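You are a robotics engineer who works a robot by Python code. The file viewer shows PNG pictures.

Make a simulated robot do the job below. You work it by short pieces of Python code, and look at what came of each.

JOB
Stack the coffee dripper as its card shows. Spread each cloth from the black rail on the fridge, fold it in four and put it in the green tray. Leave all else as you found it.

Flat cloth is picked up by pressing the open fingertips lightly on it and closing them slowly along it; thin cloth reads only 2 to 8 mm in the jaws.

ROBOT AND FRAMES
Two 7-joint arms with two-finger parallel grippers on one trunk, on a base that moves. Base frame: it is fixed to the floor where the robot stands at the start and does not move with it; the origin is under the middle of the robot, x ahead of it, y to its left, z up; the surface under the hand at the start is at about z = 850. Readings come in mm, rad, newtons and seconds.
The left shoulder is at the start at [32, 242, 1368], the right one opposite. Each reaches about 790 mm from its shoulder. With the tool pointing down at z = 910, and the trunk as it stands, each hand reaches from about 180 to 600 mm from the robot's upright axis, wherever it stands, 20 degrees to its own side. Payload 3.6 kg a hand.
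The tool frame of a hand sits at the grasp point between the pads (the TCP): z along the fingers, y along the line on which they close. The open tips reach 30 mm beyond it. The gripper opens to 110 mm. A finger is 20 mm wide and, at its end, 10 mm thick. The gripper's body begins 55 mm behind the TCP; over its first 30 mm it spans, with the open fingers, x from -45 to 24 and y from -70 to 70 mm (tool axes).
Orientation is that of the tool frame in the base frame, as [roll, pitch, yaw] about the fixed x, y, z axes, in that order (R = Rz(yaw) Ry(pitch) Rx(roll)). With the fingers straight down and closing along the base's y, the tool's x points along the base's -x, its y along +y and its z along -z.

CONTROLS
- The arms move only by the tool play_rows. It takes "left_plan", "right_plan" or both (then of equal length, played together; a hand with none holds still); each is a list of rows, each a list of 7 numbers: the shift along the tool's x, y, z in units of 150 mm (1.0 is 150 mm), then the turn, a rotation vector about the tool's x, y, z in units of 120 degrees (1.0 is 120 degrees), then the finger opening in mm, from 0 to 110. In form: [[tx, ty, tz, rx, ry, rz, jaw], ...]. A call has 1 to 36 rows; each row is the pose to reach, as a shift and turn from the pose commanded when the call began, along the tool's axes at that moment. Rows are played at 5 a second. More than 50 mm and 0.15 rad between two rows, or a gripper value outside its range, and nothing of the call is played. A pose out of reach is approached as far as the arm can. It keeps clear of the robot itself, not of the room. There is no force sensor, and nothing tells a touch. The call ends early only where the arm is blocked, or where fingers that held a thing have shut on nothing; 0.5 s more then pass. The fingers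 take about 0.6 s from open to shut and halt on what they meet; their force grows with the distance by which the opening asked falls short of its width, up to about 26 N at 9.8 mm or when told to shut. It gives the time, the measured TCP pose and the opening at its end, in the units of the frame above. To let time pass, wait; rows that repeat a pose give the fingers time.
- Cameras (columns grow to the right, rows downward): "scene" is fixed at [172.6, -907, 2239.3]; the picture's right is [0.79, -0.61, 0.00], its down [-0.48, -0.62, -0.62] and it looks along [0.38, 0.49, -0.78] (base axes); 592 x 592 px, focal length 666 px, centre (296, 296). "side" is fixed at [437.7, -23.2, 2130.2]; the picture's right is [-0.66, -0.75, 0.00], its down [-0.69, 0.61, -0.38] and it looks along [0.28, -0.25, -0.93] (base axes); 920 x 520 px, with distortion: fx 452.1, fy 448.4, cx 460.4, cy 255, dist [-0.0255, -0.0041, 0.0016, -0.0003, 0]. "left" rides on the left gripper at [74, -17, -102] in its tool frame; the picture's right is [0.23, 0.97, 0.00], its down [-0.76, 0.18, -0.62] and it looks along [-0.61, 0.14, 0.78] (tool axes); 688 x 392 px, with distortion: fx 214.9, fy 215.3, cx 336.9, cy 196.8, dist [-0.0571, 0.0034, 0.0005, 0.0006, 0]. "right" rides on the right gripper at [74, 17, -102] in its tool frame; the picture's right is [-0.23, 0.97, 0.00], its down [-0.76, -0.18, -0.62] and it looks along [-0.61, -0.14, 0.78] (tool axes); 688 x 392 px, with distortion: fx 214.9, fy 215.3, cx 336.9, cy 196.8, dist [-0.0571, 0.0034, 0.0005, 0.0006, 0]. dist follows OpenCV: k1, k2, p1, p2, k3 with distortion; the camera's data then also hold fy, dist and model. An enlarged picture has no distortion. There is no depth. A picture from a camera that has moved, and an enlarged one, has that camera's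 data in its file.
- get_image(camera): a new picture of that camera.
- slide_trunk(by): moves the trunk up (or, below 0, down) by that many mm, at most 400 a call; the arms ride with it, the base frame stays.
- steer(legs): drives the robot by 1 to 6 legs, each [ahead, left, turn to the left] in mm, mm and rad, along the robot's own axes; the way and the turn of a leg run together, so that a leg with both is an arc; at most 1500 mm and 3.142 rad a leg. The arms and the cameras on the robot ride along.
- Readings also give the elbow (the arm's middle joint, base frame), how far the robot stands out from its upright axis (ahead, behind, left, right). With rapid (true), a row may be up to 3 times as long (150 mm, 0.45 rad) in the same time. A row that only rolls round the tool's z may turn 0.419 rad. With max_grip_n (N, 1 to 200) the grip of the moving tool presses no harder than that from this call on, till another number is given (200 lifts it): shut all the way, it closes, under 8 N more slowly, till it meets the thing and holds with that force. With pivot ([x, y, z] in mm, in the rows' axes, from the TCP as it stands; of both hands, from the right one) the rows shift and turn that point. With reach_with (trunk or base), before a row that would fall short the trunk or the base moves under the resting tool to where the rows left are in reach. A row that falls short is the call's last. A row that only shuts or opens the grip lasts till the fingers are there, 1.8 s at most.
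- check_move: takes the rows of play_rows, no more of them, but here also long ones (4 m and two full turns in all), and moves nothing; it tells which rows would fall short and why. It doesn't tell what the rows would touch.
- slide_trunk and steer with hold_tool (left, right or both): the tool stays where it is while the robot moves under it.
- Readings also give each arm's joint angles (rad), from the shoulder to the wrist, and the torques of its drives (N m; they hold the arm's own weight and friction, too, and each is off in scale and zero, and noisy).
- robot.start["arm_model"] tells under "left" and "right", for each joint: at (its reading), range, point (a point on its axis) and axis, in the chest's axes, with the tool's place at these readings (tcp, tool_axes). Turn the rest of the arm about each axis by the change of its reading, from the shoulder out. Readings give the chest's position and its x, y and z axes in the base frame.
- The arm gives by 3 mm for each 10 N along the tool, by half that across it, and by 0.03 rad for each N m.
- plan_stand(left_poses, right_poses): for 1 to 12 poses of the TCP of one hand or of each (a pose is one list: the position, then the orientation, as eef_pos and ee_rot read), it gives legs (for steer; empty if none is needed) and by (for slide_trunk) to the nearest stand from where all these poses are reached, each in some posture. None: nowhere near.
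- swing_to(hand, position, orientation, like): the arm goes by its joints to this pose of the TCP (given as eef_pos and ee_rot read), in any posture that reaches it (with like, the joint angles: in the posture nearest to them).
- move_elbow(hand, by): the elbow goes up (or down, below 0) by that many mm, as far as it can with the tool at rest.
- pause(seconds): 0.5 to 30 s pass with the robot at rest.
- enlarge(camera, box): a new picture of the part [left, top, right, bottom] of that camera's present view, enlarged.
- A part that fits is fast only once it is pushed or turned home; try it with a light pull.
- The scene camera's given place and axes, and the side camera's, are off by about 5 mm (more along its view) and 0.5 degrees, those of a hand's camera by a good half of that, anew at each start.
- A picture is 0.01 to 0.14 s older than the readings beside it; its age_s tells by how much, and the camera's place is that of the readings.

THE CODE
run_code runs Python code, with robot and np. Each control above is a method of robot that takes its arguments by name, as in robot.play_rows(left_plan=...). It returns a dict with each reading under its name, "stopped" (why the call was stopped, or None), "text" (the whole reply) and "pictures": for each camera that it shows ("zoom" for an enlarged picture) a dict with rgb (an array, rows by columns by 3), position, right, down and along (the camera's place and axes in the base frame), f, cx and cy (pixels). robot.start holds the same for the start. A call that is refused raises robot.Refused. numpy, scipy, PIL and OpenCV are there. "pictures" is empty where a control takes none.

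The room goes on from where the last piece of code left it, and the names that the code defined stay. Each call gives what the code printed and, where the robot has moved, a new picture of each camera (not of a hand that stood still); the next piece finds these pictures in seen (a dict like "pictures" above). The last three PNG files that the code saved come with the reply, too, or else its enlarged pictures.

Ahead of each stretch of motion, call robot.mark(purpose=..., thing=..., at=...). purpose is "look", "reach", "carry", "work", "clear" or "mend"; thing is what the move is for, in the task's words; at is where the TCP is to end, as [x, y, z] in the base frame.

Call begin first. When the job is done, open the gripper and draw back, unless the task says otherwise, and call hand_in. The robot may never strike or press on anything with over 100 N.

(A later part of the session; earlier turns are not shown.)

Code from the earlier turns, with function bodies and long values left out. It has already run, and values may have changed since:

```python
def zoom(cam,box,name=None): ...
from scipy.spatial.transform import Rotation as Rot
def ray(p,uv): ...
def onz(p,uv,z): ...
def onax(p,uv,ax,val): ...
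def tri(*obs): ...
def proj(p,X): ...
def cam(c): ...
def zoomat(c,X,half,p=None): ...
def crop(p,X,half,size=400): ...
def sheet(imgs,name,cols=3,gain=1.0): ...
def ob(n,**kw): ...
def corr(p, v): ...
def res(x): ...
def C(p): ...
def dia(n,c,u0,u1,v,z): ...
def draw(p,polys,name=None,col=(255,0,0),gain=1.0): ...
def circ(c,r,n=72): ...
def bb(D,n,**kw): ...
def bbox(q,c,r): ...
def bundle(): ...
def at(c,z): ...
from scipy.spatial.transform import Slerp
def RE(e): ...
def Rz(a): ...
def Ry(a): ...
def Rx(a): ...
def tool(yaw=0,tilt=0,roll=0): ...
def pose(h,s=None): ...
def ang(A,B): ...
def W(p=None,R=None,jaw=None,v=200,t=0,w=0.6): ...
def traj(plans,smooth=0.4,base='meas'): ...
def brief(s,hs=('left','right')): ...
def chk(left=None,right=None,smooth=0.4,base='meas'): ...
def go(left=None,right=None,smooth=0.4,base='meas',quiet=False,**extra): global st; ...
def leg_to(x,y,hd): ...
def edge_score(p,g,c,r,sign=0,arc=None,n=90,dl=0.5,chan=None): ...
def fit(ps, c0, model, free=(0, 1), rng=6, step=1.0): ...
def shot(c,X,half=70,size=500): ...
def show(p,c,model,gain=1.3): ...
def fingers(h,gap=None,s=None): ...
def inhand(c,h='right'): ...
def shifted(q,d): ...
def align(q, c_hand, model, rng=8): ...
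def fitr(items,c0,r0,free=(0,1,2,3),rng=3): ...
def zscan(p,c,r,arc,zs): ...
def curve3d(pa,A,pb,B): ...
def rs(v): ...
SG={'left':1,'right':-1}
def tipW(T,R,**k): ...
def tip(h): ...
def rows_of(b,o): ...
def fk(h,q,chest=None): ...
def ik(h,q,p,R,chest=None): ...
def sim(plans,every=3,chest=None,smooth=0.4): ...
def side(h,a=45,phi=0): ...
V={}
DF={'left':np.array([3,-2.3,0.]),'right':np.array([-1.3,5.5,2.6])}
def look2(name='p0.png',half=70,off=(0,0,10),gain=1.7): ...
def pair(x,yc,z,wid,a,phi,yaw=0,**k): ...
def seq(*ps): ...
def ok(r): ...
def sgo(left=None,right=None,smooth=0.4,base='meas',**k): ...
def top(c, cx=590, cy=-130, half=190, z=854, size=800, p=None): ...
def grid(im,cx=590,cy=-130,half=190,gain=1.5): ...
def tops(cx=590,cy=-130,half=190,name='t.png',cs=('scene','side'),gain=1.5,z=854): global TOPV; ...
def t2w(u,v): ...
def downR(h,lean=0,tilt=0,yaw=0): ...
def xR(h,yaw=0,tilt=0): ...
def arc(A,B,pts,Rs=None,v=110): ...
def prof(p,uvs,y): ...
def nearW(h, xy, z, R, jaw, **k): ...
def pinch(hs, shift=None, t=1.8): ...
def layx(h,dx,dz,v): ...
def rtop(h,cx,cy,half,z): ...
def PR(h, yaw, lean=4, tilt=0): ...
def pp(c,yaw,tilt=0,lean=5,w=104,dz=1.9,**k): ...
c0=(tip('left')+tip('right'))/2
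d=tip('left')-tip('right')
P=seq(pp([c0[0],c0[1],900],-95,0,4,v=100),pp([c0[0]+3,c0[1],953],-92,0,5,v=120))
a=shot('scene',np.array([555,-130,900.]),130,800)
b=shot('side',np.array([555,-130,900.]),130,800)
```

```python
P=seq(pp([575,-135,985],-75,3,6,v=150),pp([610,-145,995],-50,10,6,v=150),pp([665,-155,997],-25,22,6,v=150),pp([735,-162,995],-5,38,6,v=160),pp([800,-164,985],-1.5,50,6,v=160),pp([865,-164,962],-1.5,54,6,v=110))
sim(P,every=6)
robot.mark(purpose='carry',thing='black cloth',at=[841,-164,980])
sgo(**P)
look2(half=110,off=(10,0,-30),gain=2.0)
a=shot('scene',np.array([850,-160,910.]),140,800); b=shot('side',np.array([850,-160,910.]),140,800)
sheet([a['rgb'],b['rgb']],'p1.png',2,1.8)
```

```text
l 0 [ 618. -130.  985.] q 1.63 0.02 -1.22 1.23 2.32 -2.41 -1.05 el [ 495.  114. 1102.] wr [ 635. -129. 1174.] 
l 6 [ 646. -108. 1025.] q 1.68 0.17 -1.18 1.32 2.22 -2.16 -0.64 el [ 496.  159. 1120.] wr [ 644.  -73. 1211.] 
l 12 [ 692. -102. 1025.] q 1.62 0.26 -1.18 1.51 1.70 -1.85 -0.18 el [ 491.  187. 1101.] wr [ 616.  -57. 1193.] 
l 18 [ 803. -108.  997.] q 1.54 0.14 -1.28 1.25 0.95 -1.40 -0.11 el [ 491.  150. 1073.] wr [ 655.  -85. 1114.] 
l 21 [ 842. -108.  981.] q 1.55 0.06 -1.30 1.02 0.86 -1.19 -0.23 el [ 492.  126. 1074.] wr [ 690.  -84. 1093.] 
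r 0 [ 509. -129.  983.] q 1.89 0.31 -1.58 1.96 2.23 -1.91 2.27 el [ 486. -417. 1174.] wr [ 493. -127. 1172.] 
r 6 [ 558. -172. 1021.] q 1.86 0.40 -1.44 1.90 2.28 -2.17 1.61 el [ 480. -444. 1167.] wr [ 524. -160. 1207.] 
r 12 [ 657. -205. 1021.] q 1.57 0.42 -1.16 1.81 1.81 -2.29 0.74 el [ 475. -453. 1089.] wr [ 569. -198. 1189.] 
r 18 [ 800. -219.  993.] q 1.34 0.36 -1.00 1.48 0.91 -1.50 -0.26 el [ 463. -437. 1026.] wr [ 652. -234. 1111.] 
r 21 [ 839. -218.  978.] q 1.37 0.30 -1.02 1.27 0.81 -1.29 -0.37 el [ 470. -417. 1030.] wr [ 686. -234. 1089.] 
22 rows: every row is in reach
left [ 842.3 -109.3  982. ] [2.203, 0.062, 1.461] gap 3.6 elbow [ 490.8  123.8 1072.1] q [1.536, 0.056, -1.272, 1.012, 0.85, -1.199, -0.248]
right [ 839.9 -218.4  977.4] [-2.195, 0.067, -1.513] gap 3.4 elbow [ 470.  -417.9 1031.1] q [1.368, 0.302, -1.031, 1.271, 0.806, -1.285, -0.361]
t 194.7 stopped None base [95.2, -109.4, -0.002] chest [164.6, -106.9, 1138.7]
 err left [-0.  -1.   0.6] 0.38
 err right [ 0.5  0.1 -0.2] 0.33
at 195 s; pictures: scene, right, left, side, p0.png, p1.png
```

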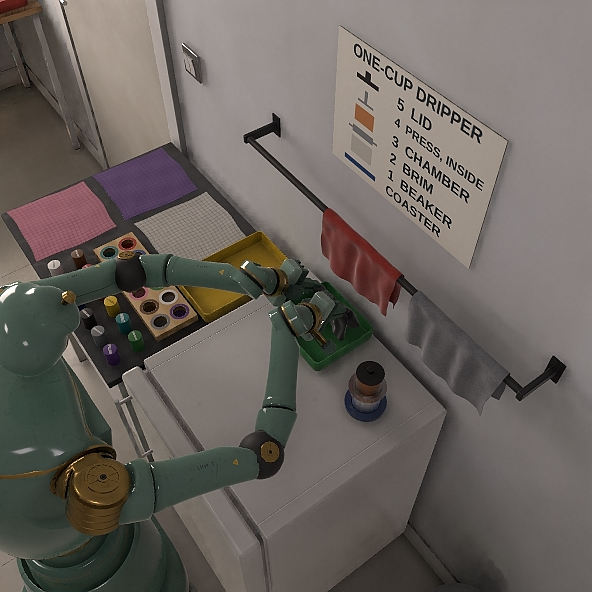

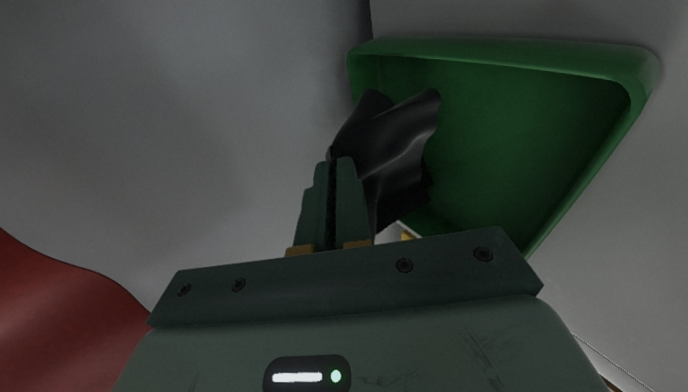

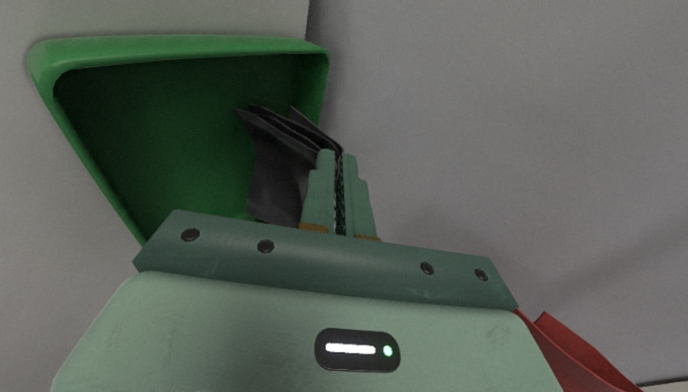

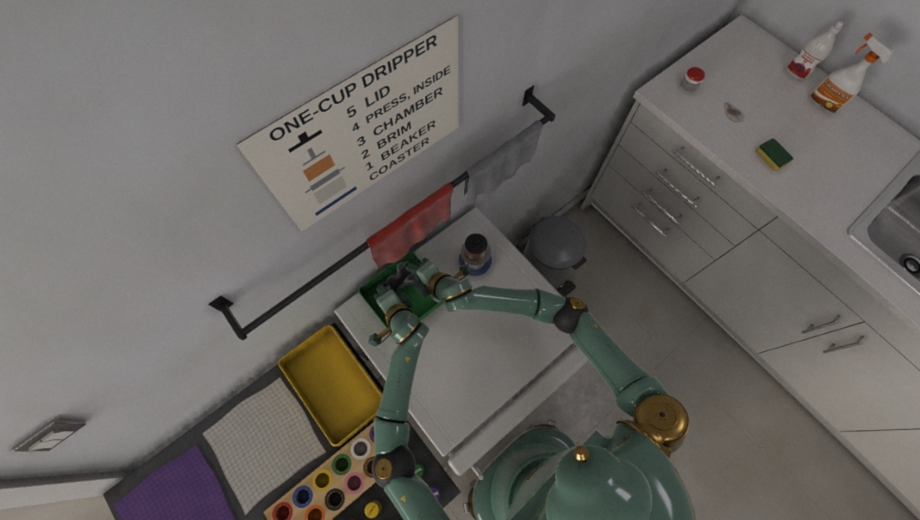

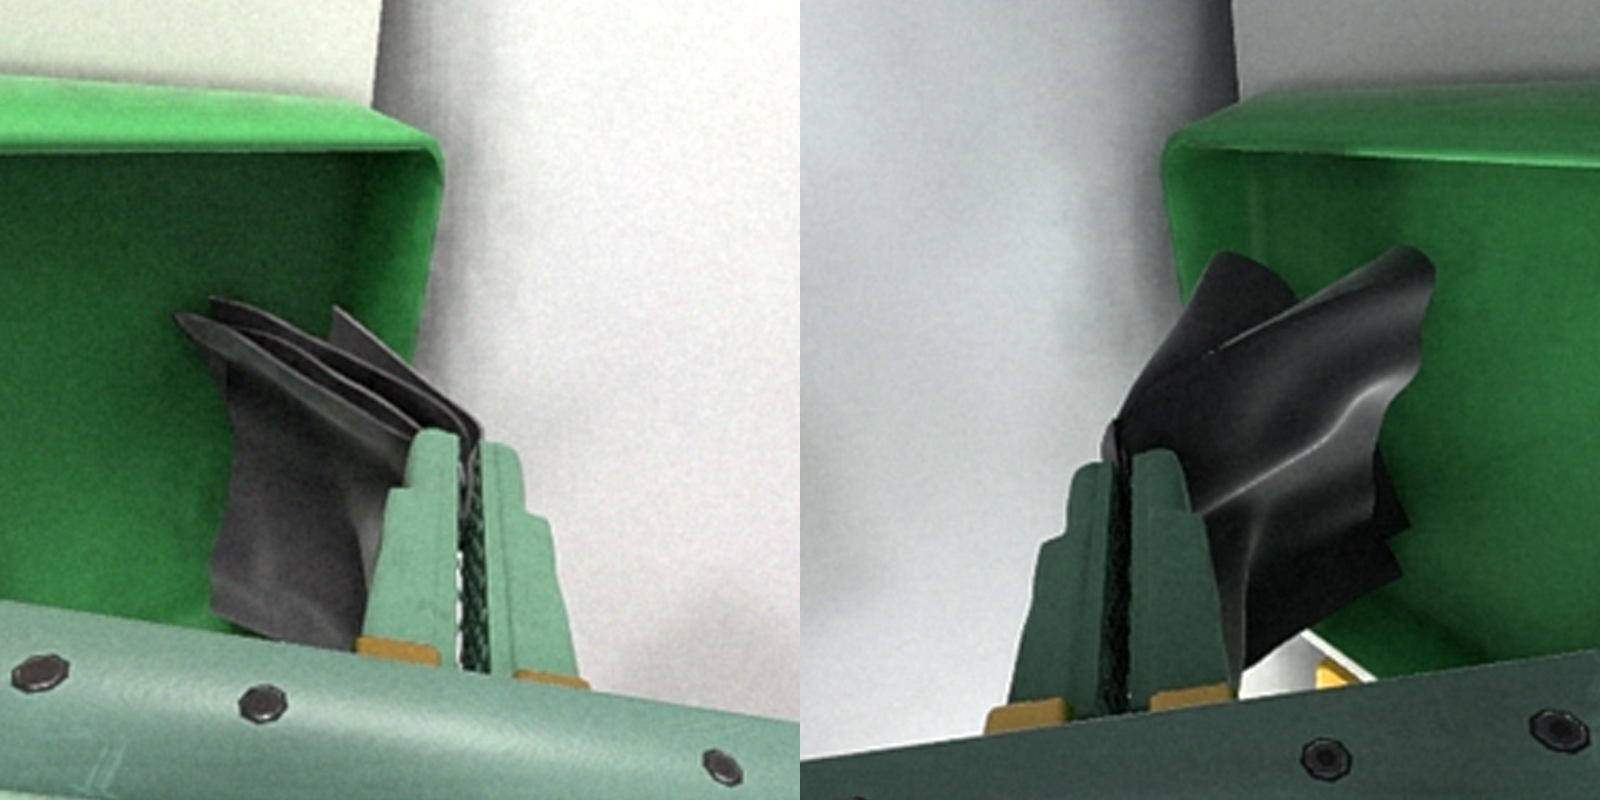

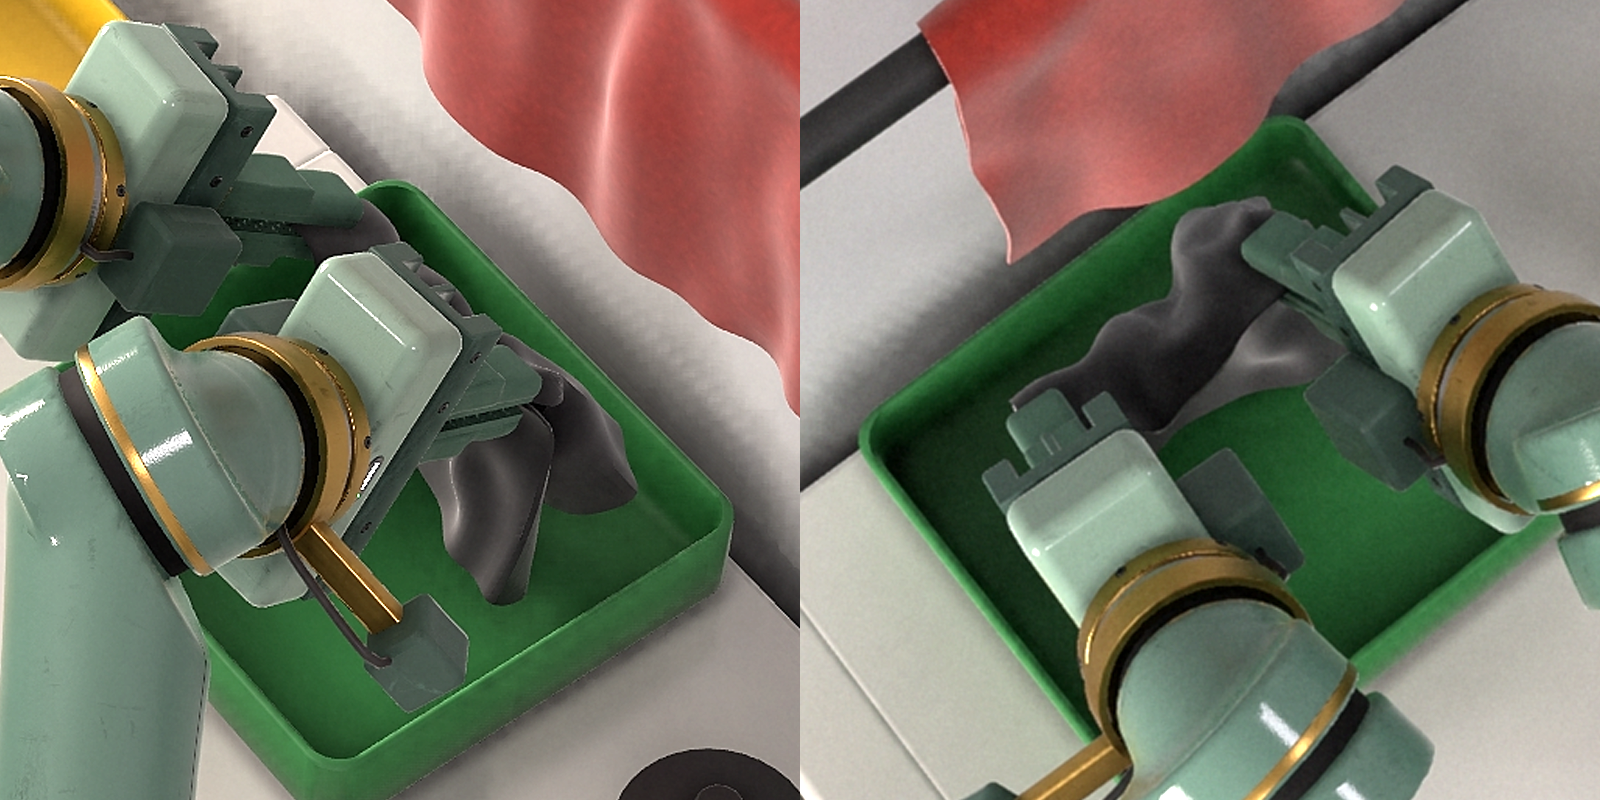

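```python
print(tri((shifted(a,DF['right']),(497,603)),(V['right'],(622,252))))
print(tri((shifted(a,DF['right']),(637,498)),(V['right'],(432,253))))
print(tri((V['left'],(175,315)),(V['right'],(603,577))))
print(tri((V['left'],(210,297)),(V['right'],(610,525))))
for uv in [(175,315),(210,297),(333,305)]: print(onax(V['left'],uv,1,-96))
# tray floor / far wall
print('tray far-left rim',onz(V['left'],(440,160),886),'far-right rim',onz(V['right'],(365,150),883))
print(tip('left'),tip('right'))
```

```text
(array([ 848.9, -238.9,  877. ]), array([3.8, 3.8]))
(array([ 922.2, -230.5,  870.7]), array([2.3, 2.3]))
(array([ 855.2, -113.6,  864.5]), array([2.3, 2.3]))
(array([ 872.4, -119.3,  846.7]), array([8.1, 8.1]))
[838.7 -96.  895.7]
[851.2 -96.  891.7]
[876.3 -96.  908.7]
tray far-left rim [943.3 -72.6 886. ] far-right rim [ 931.3 -266.8  883. ]
[ 866.2 -113.   964.3] [ 864.1 -215.8  959.9]
at 195 s; pictures: none, as the robot has not moved
```

```python
YT=-1.5
P=seq(pp([917,-165,961],YT,62,6,w=108,v=90),pp([915,-165,950],YT,61,6,w=108,v=60),pp([893,-165,936],YT,57,6,w=108,v=80),pp([857,-164,906],YT,50,6,w=108,v=80),pp([821,-163,879],YT,42,6,w=108,v=70))
robot.mark(purpose='carry',thing='black cloth',at=[801,-163,901])
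sgo(**P)
look2(half=110,off=(30,0,-10),gain=2.2)
a=shot('scene',np.array([850,-160,880.]),130,800); b=shot('side',np.array([850,-160,880.]),130,800)
sheet([a['rgb'],b['rgb']],'p1.png',2,1.8)
```

```text
13 rows: every row is in reach
left [ 802.2 -105.   902.9] [2.4, 0.077, 1.473] gap 3.6 elbow [ 482.1  134.  1039. ] q [1.428, 0.091, -1.285, 1.082, 0.97, -1.297, -0.222]
right [ 799.8 -220.1  898.9] [-2.407, 0.073, -1.527] gap 3.4 elbow [ 455.  -424.1 1002. ] q [1.26, 0.319, -1.035, 1.309, 0.934, -1.401, -0.337]
t 198.0 stopped None base [95.2, -109.4, -0.002] chest [164.4, -107.0, 1139.1]
 err left [-0.3  0.4 -0.2] 0.34
 err right [ 0.3 -0.5 -0.4] 0.28
at 198 s; pictures: scene, right, left, side, p0.png, p1.png
```

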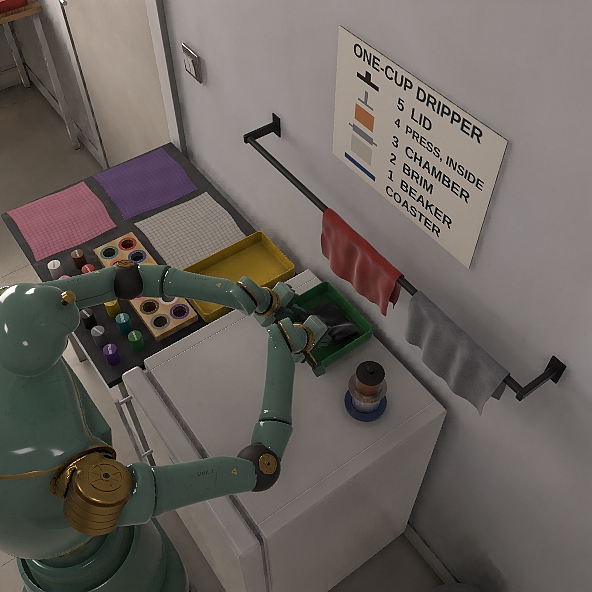

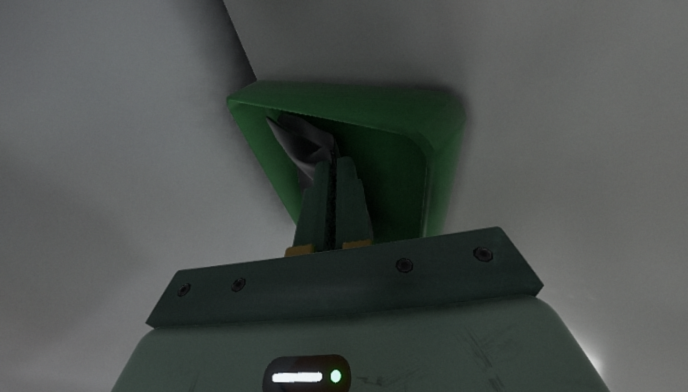

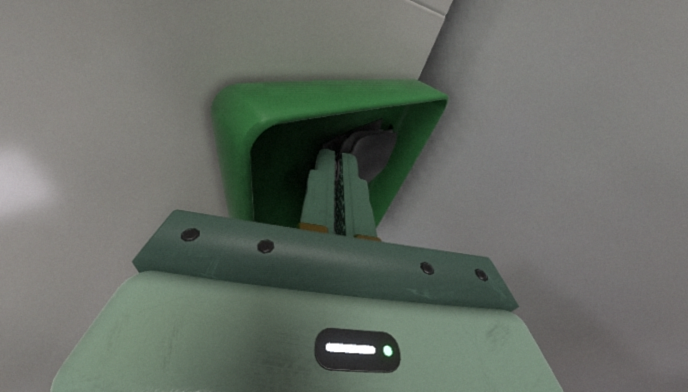

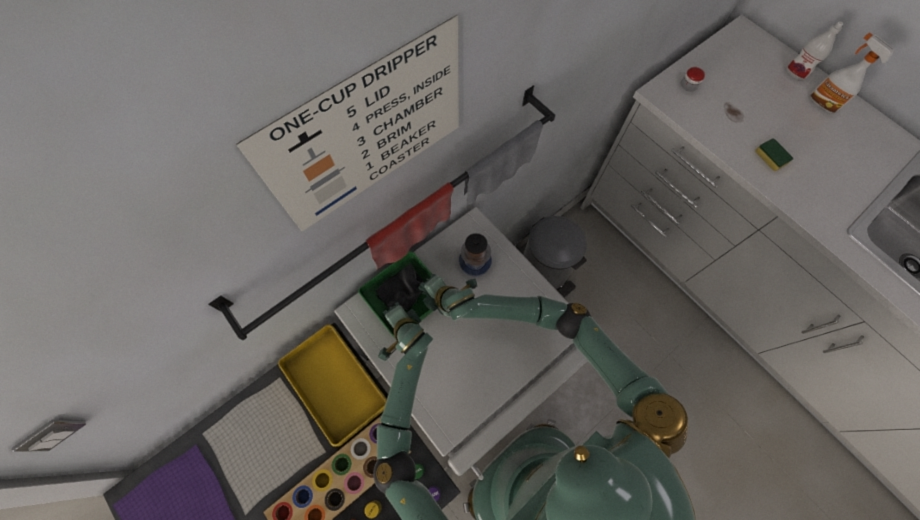

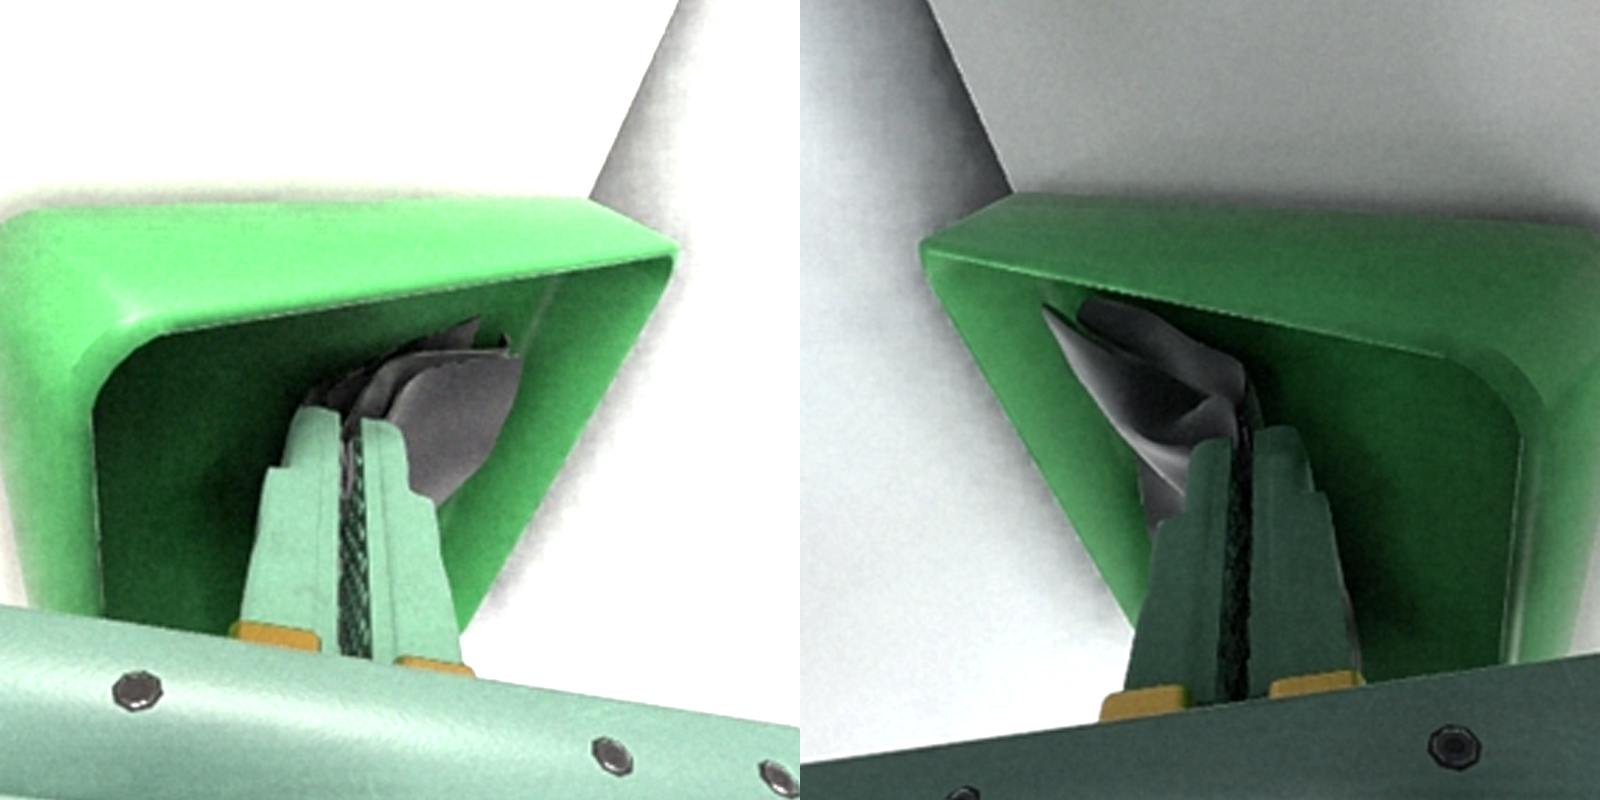

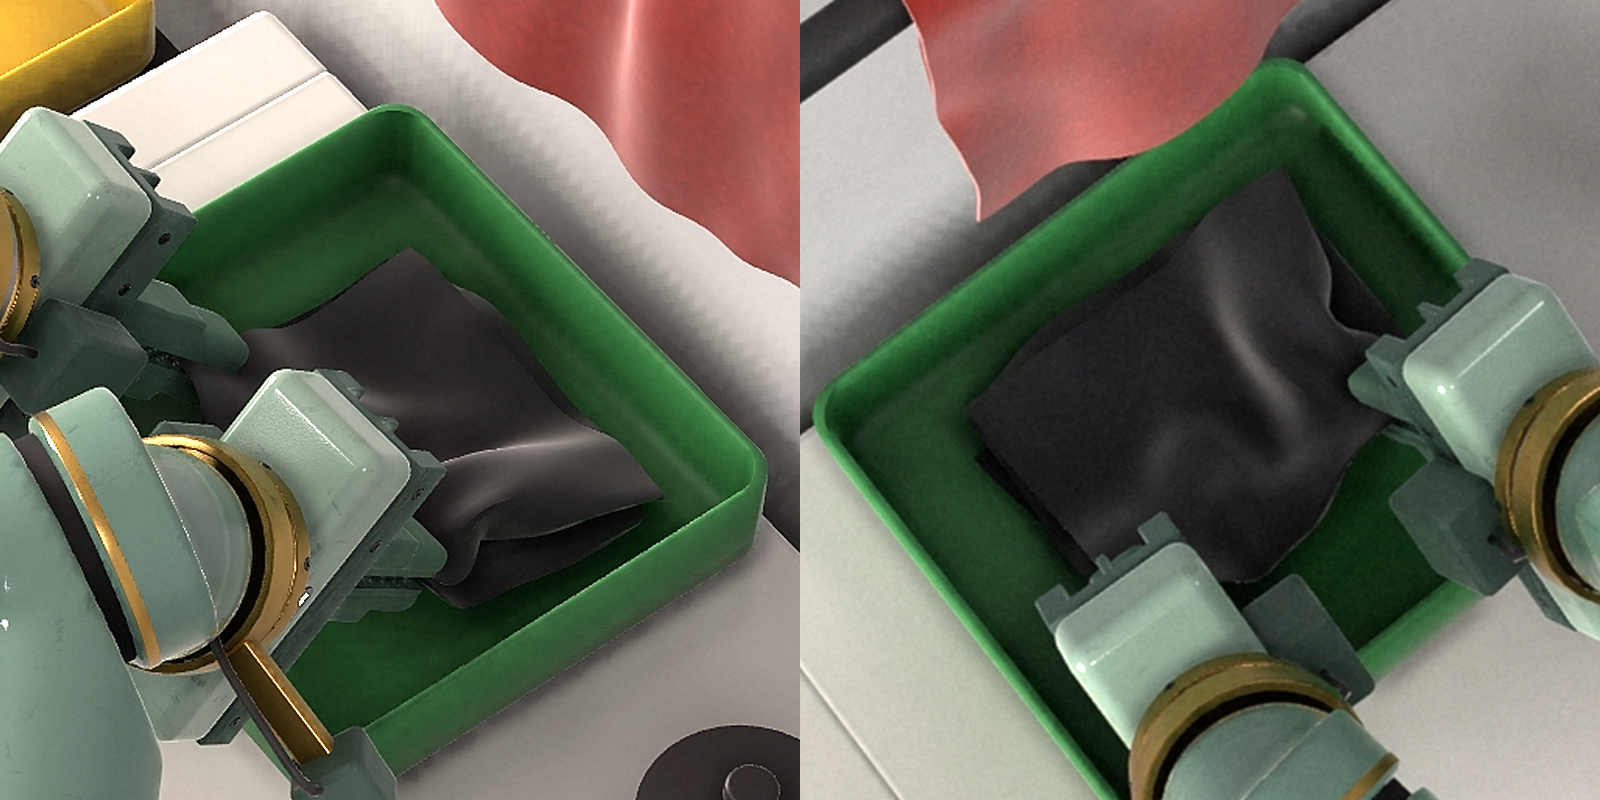

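```python
P=seq(pp([815,-163,883],YT,42,6,w=111,jaw=20,t=0.6),pp([793,-163,913],YT,42,6,w=122,jaw=22,v=80),pp([750,-170,975],YT,48,8,w=150,jaw=30,v=160))
robot.mark(purpose='clear',thing='black cloth',at=[728,-170,995])
sgo(**P)
a=shot('scene',np.array([850,-160,870.]),120,800); b=shot('side',np.array([850,-160,870.]),120,800)
sheet([a['rgb'],b['rgb']],'p1.png',2,1.9)
V['left']=shot('left',np.array([850,-160,865.]),110,800); V['right']=shot('right',np.array([850,-165,862.]),110,800)
sheet([V['left']['rgb'],V['right']['rgb']],'p0.png',2,2.4)
```

```text
10 rows: every row is in reach
left [730.2 -90.4 996.6] [2.304, 0.092, 1.44] gap 30.2 elbow [ 480.1  197.  1053.2] q [1.461, 0.291, -1.213, 1.644, 1.077, -1.672, 0.07]
right [ 725.2 -248.3  993.3] [-2.298, 0.098, -1.491] gap 29.8 elbow [ 433.2 -495.9 1017.9] q [1.267, 0.565, -0.967, 1.845, 1.091, -1.679, -0.098]
t 200.6 stopped None base [95.2, -109.4, -0.002] chest [164.4, -107.0, 1138.8]
 err left [ 0.2 -0.1 -0.2] 0.3
 err right [-0.7  0.3  0.3] 0.3
at 201 s; pictures: scene, right, left, side, p1.png, p0.png
```

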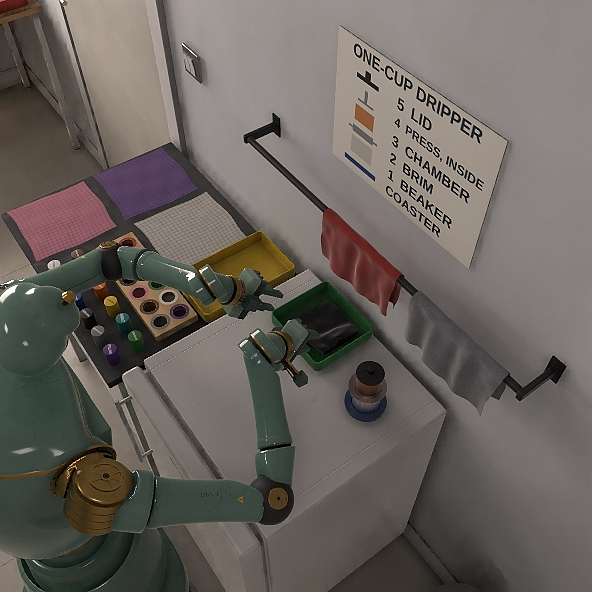

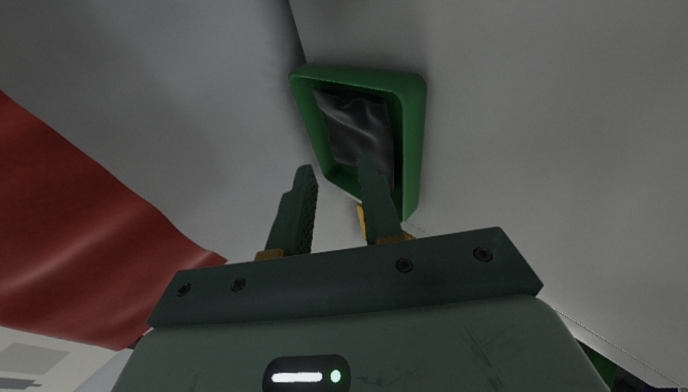

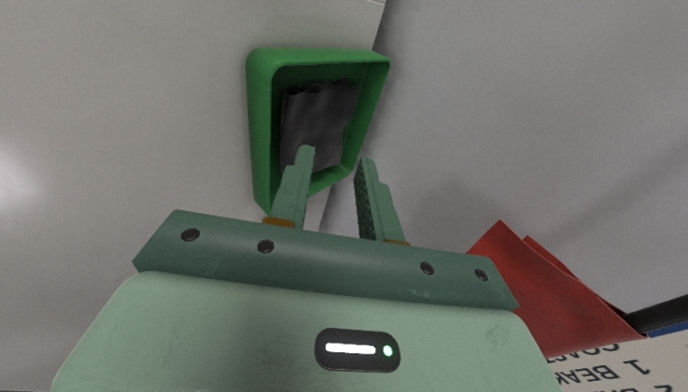

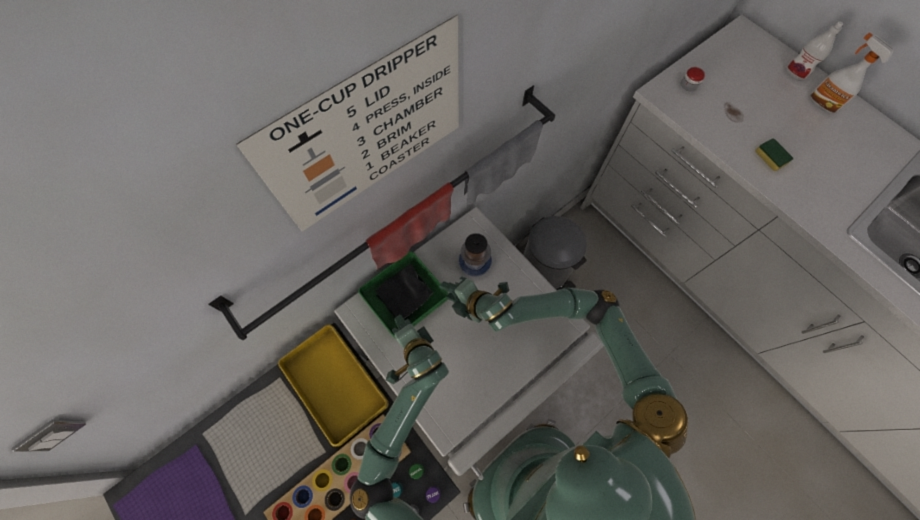

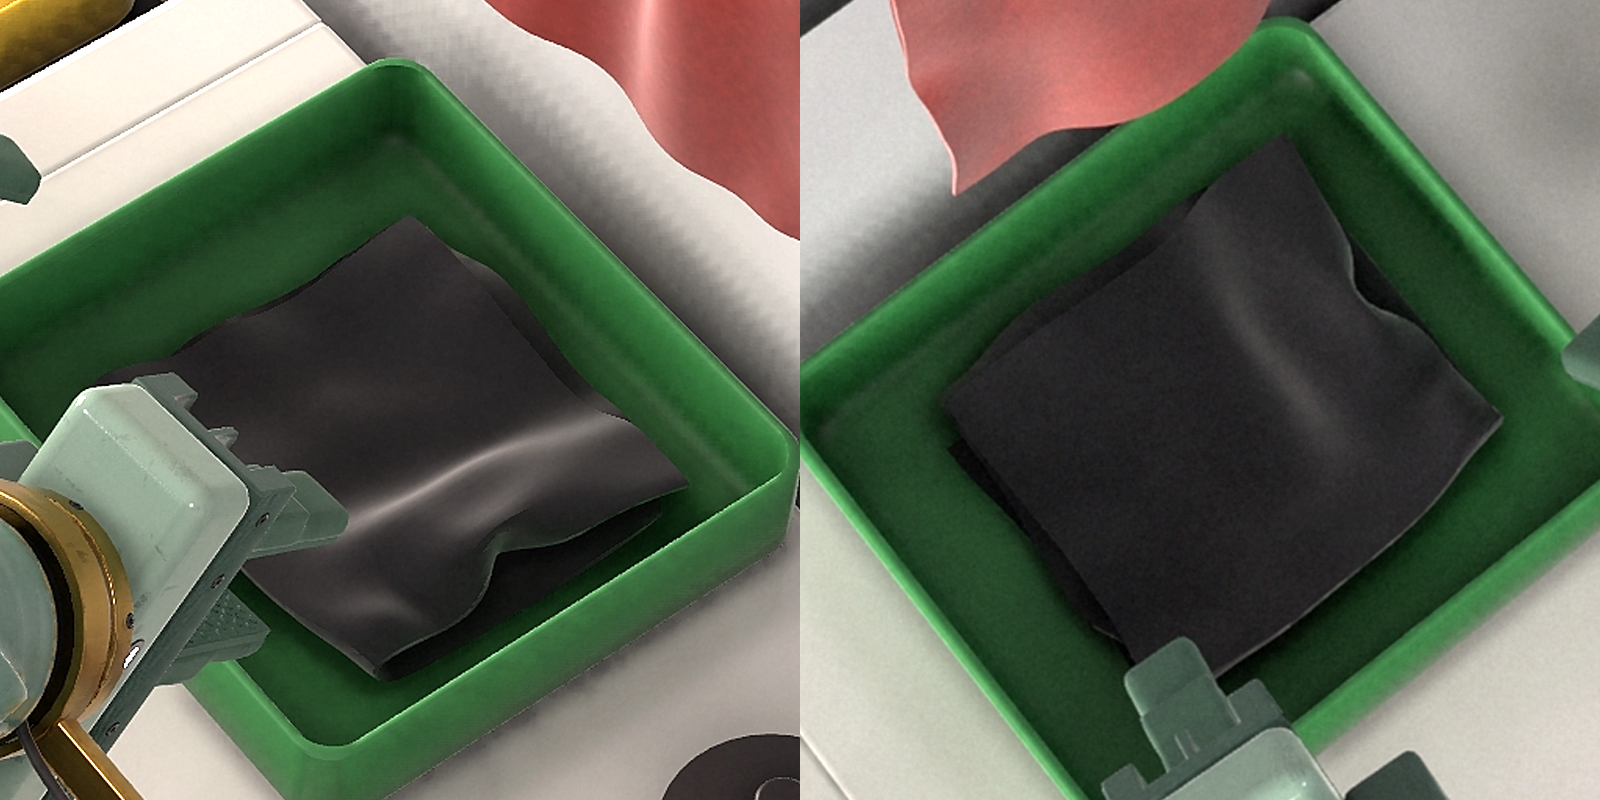

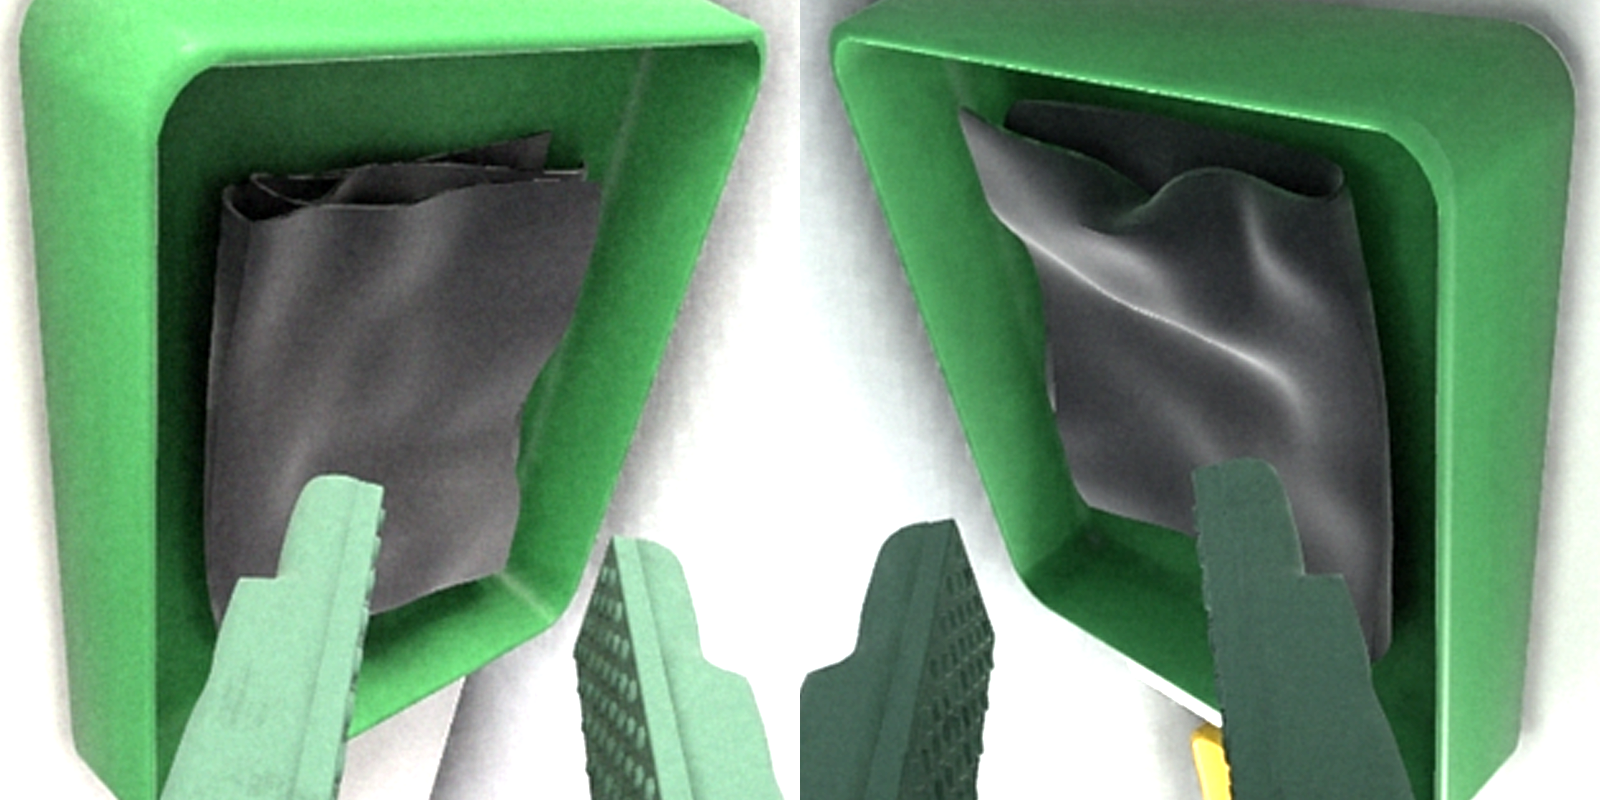

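```python
XL=np.array([868,-127,1105.]); XR=np.array([858,-365,1115.])
A={}
for c in ('scene','side'):
    A[c,'L']=shot(c,XL,70,600); A[c,'R']=shot(c,XR,80,600)
A['left','L']=shot('left',XL,60,600)
try: A['right','R']=shot('right',np.array([860,-300,1110.]),80,600)
except Exception as e: print(e); A['right','R']=A['left','L']
sheet([A['scene','L']['rgb'],A['side','L']['rgb'],A['left','L']['rgb'],A['scene','R']['rgb'],A['side','R']['rgb'],A['right','R']['rgb']],'p0.png',3,1.6)
```

```text
at 201 s; pictures: p0.png
```

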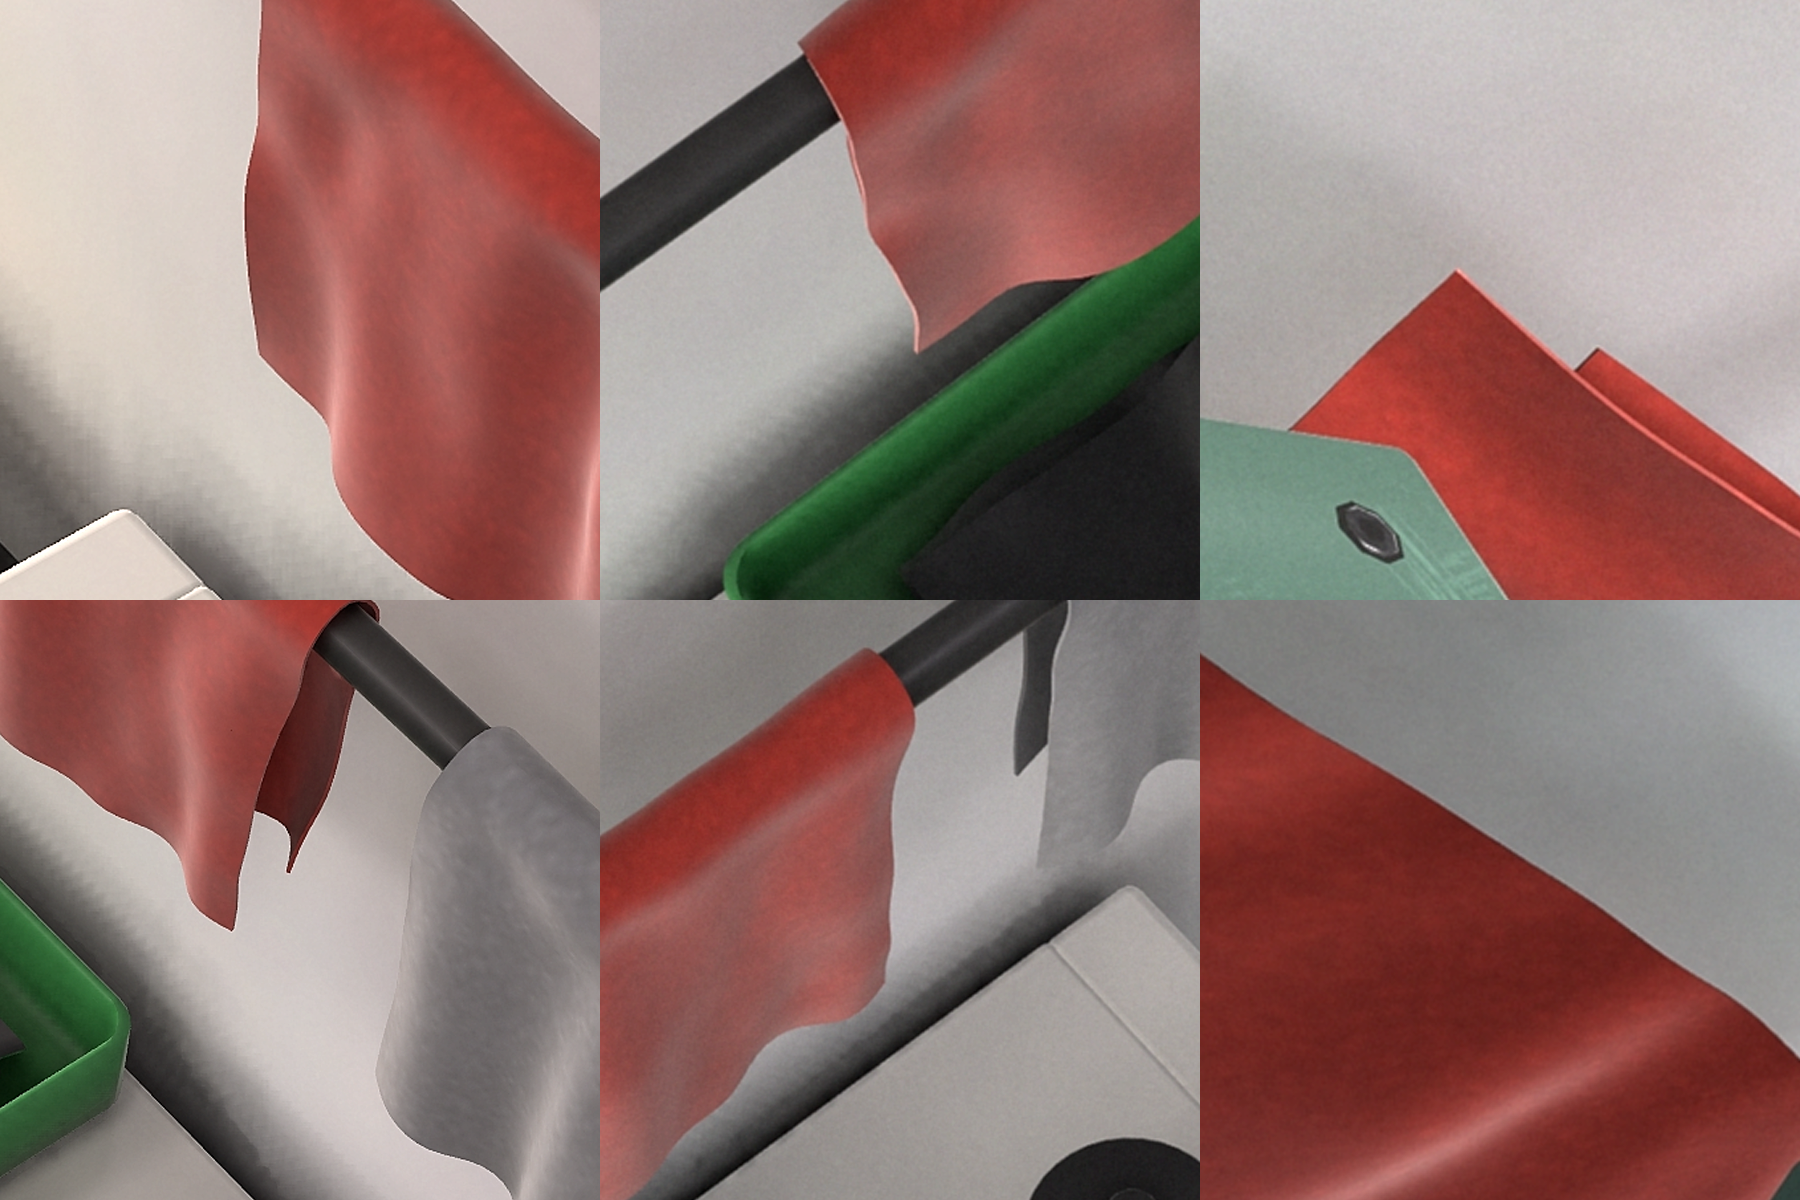

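```python
cL=tri((A['scene','L'],(259,354)),(A['side','L'],(318,353)),(shifted(A['left','L'],-DF['left']),(257,270))); print('L',cL)
print('L hand+side',tri((shifted(A['side','L'],DF['left']),(318,353)),(A['left','L'],(257,270))))
for x in (868,875,882,890): print('rearL',onax(A['left','L'],(398,348),0,x))
cR=tri((A['scene','R'],(233,331)),(A['side','R'],(285,381))); print('R',cR)
for y in (-350,-356,-362,-368): print('rearR',onax(A['scene','R'],(290,273),1,y))
print('greyL front',onax(A['side','R'],(437,267),2,1100),'rear',onax(A['side','R'],(416,175),2,1130))
# hem of the red cloth near the right corner
```

```text
L (array([ 869.1, -126.2, 1096.5]), array([0.5, 0.6, 0.3]))
L hand+side (array([ 866.4, -124.2, 1096.3]), array([0.3, 0.3]))
rearL [ 868.  -121.9 1122. ]
rearL [ 875.  -126.  1124.6]
rearL [ 882.  -130.1 1127.2]
rearL [ 890.  -134.7 1130.2]
R (array([ 855.6, -355.2, 1104.6]), array([0.2, 0.2]))
rearR [ 881.4 -350.  1104.1]
rearR [ 873.8 -356.  1116.3]
rearR [ 866.1 -362.  1128.5]
rearR [ 858.5 -368.  1140.8]
greyL front [ 856.1 -410.8 1100. ] rear [ 868.6 -414.2 1130. ]
at 201 s; pictures: none, as the robot has not moved
```

```python
def slerp(A_,B_,k): return Slerp([0,1],Rot.from_matrix([A_,B_]))(k).as_matrix()
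RG={'left':side('left',42,17),'right':side('right',38,20)}
TG={'left':np.array([874,-146,1104.]),'right':np.array([866,-339,1109.])}
P={'left':[tipW([765,-88,1060],slerp(pose('left')[1],RG['left'],0.45),jaw=45,w=0.7),tipW(TG['left']-70*RG['left'][:,2],RG['left'],jaw=52,w=0.7)],
   'right':[tipW([750,-285,1085],slerp(pose('right')[1],RG['right'],0.45),jaw=45,w=0.7),tipW(TG['right']-70*RG['right'][:,2],RG['right'],jaw=52,w=0.7)]}
sim(P,every=3)
tr=traj(P)
def hand_pts(h,p,R):
    cy=-17*SG[h]
    L=[(x,y,z) for x in (-10,10) for y in (-38,38) for z in (30,-10)]+[(x,y,z) for x in (-45,24) for y in (-70,70) for z in (-55,-85)]+[(74+a_,cy+b_,-102+c_) for a_ in (-22,26) for b_ in (-20,20) for c_ in (-28,20)]
    return p+np.array(L)@R.T
def drip_clear(P):
    tr=traj(P); out={}
    for h in tr:
        m=1e9
        for p,R,j in tr[h][1]:
            X=hand_pts(h,p,R); r=np.hypot(X[:,0]-789,X[:,1]+395); z=X[:,2]
            d=np.minimum.reduce([np.hypot(np.maximum(r-rr,0),np.maximum(z-zz,0)) for rr,zz in ((50,940),(33,987),(9,1005))])
            m=min(m,d.min())
        out[h]=round(m)
    return out
print(drip_clear(P))
r=chk(**P)
```

```text
l 0 [ 731.  -90. 1001.] q 1.46 0.30 -1.20 1.64 1.09 -1.66 0.08 el [ 480.  199. 1053.] wr [ 593.  -56. 1128.] 
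l 3 [ 739.  -80. 1045.] q 1.44 0.35 -1.03 1.65 1.18 -1.52 0.17 el [ 475.  219. 1054.] wr [ 608.  -13. 1165.] 
l 6 [ 755.  -75. 1085.] q 1.40 0.37 -0.88 1.61 1.23 -1.34 0.27 el [ 470.  226. 1046.] wr [ 626.   25. 1184.] 
l 9 [ 784.  -77. 1110.] q 1.34 0.32 -0.74 1.50 1.21 -1.11 0.36 el [ 469.  212. 1029.] wr [ 653.   43. 1176.] 
l 12 [ 803.  -79. 1126.] q 1.30 0.26 -0.66 1.42 1.17 -0.96 0.43 el [ 468.  197. 1019.] wr [ 668.   48. 1167.] 
r 0 [ 725. -251.  999.] q 1.27 0.57 -0.95 1.85 1.11 -1.67 -0.09 el [ 432. -499. 1019.] wr [ 586. -278. 1125.] 
r 3 [ 727. -278. 1059.] q 1.30 0.65 -0.77 1.83 1.35 -1.59 0.02 el [ 424. -522. 1036.] wr [ 593. -337. 1180.] 
r 6 [ 740. -315. 1108.] q 1.29 0.71 -0.60 1.73 1.54 -1.46 0.10 el [ 413. -539. 1042.] wr [ 607. -404. 1210.] 
r 9 [ 771. -366. 1125.] q 1.23 0.71 -0.45 1.53 1.68 -1.29 0.07 el [ 406. -543. 1034.] wr [ 635. -477. 1198.] 
r 12 [ 792. -401. 1136.] q 1.23 0.69 -0.37 1.38 1.78 -1.21 0.08 el [ 408. -539. 1031.] wr [ 651. -518. 1187.] 
{'left': 246, 'right': 99}
13 rows: every row is in reach
at 201 s; pictures: scene, side
```

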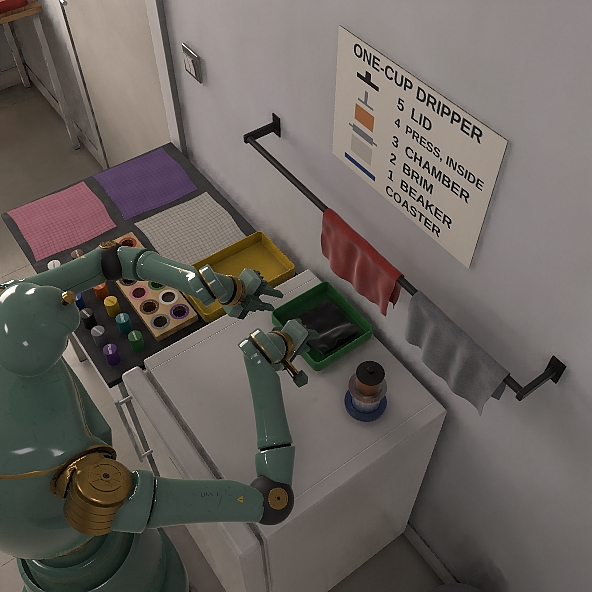

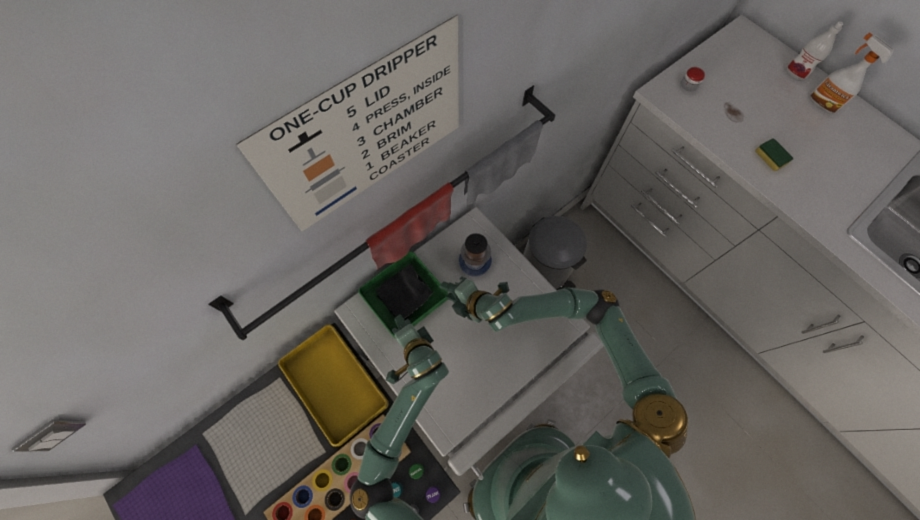

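```python
robot.mark(purpose='reach',thing='red cloth',at=(TG['right']-30*RG['right'][:,2]).round().tolist())
go(**P)
V['left']=shot('left',np.array([866,-128,1108.]),60,800); V['right']=shot('right',np.array([860,-362,1112.]),60,800)
A['scene','R']=shot('scene',XR,90,800); A['side','R']=shot('side',XR,90,800)
sheet([V['left']['rgb'],V['right']['rgb'],A['scene','R']['rgb'],A['side','R']['rgb']],'p0.png',2,1.6)
```

```text
left [ 802.1  -79.3 1126.3] [-2.403, 1.278, -3.14] gap 52.3 elbow [ 468.1  198.  1019.2] q [1.3, 0.264, -0.66, 1.433, 1.175, -0.958, 0.429]
right [ 791.9 -400.7 1136.4] [2.489, 1.222, -3.136] gap 50.6 elbow [ 406.9 -541.8 1033.1] q [1.232, 0.7, -0.382, 1.382, 1.78, -1.199, 0.082]
t 203.8 stopped None base [95.2, -109.4, -0.002] chest [164.4, -107.1, 1138.8]
 err left [-0.8 -0.2  0.6] 0.32
 err right [-0.1 -0.1  0.4] 0.33
at 204 s; pictures: scene, right, left, side, p0.png
```

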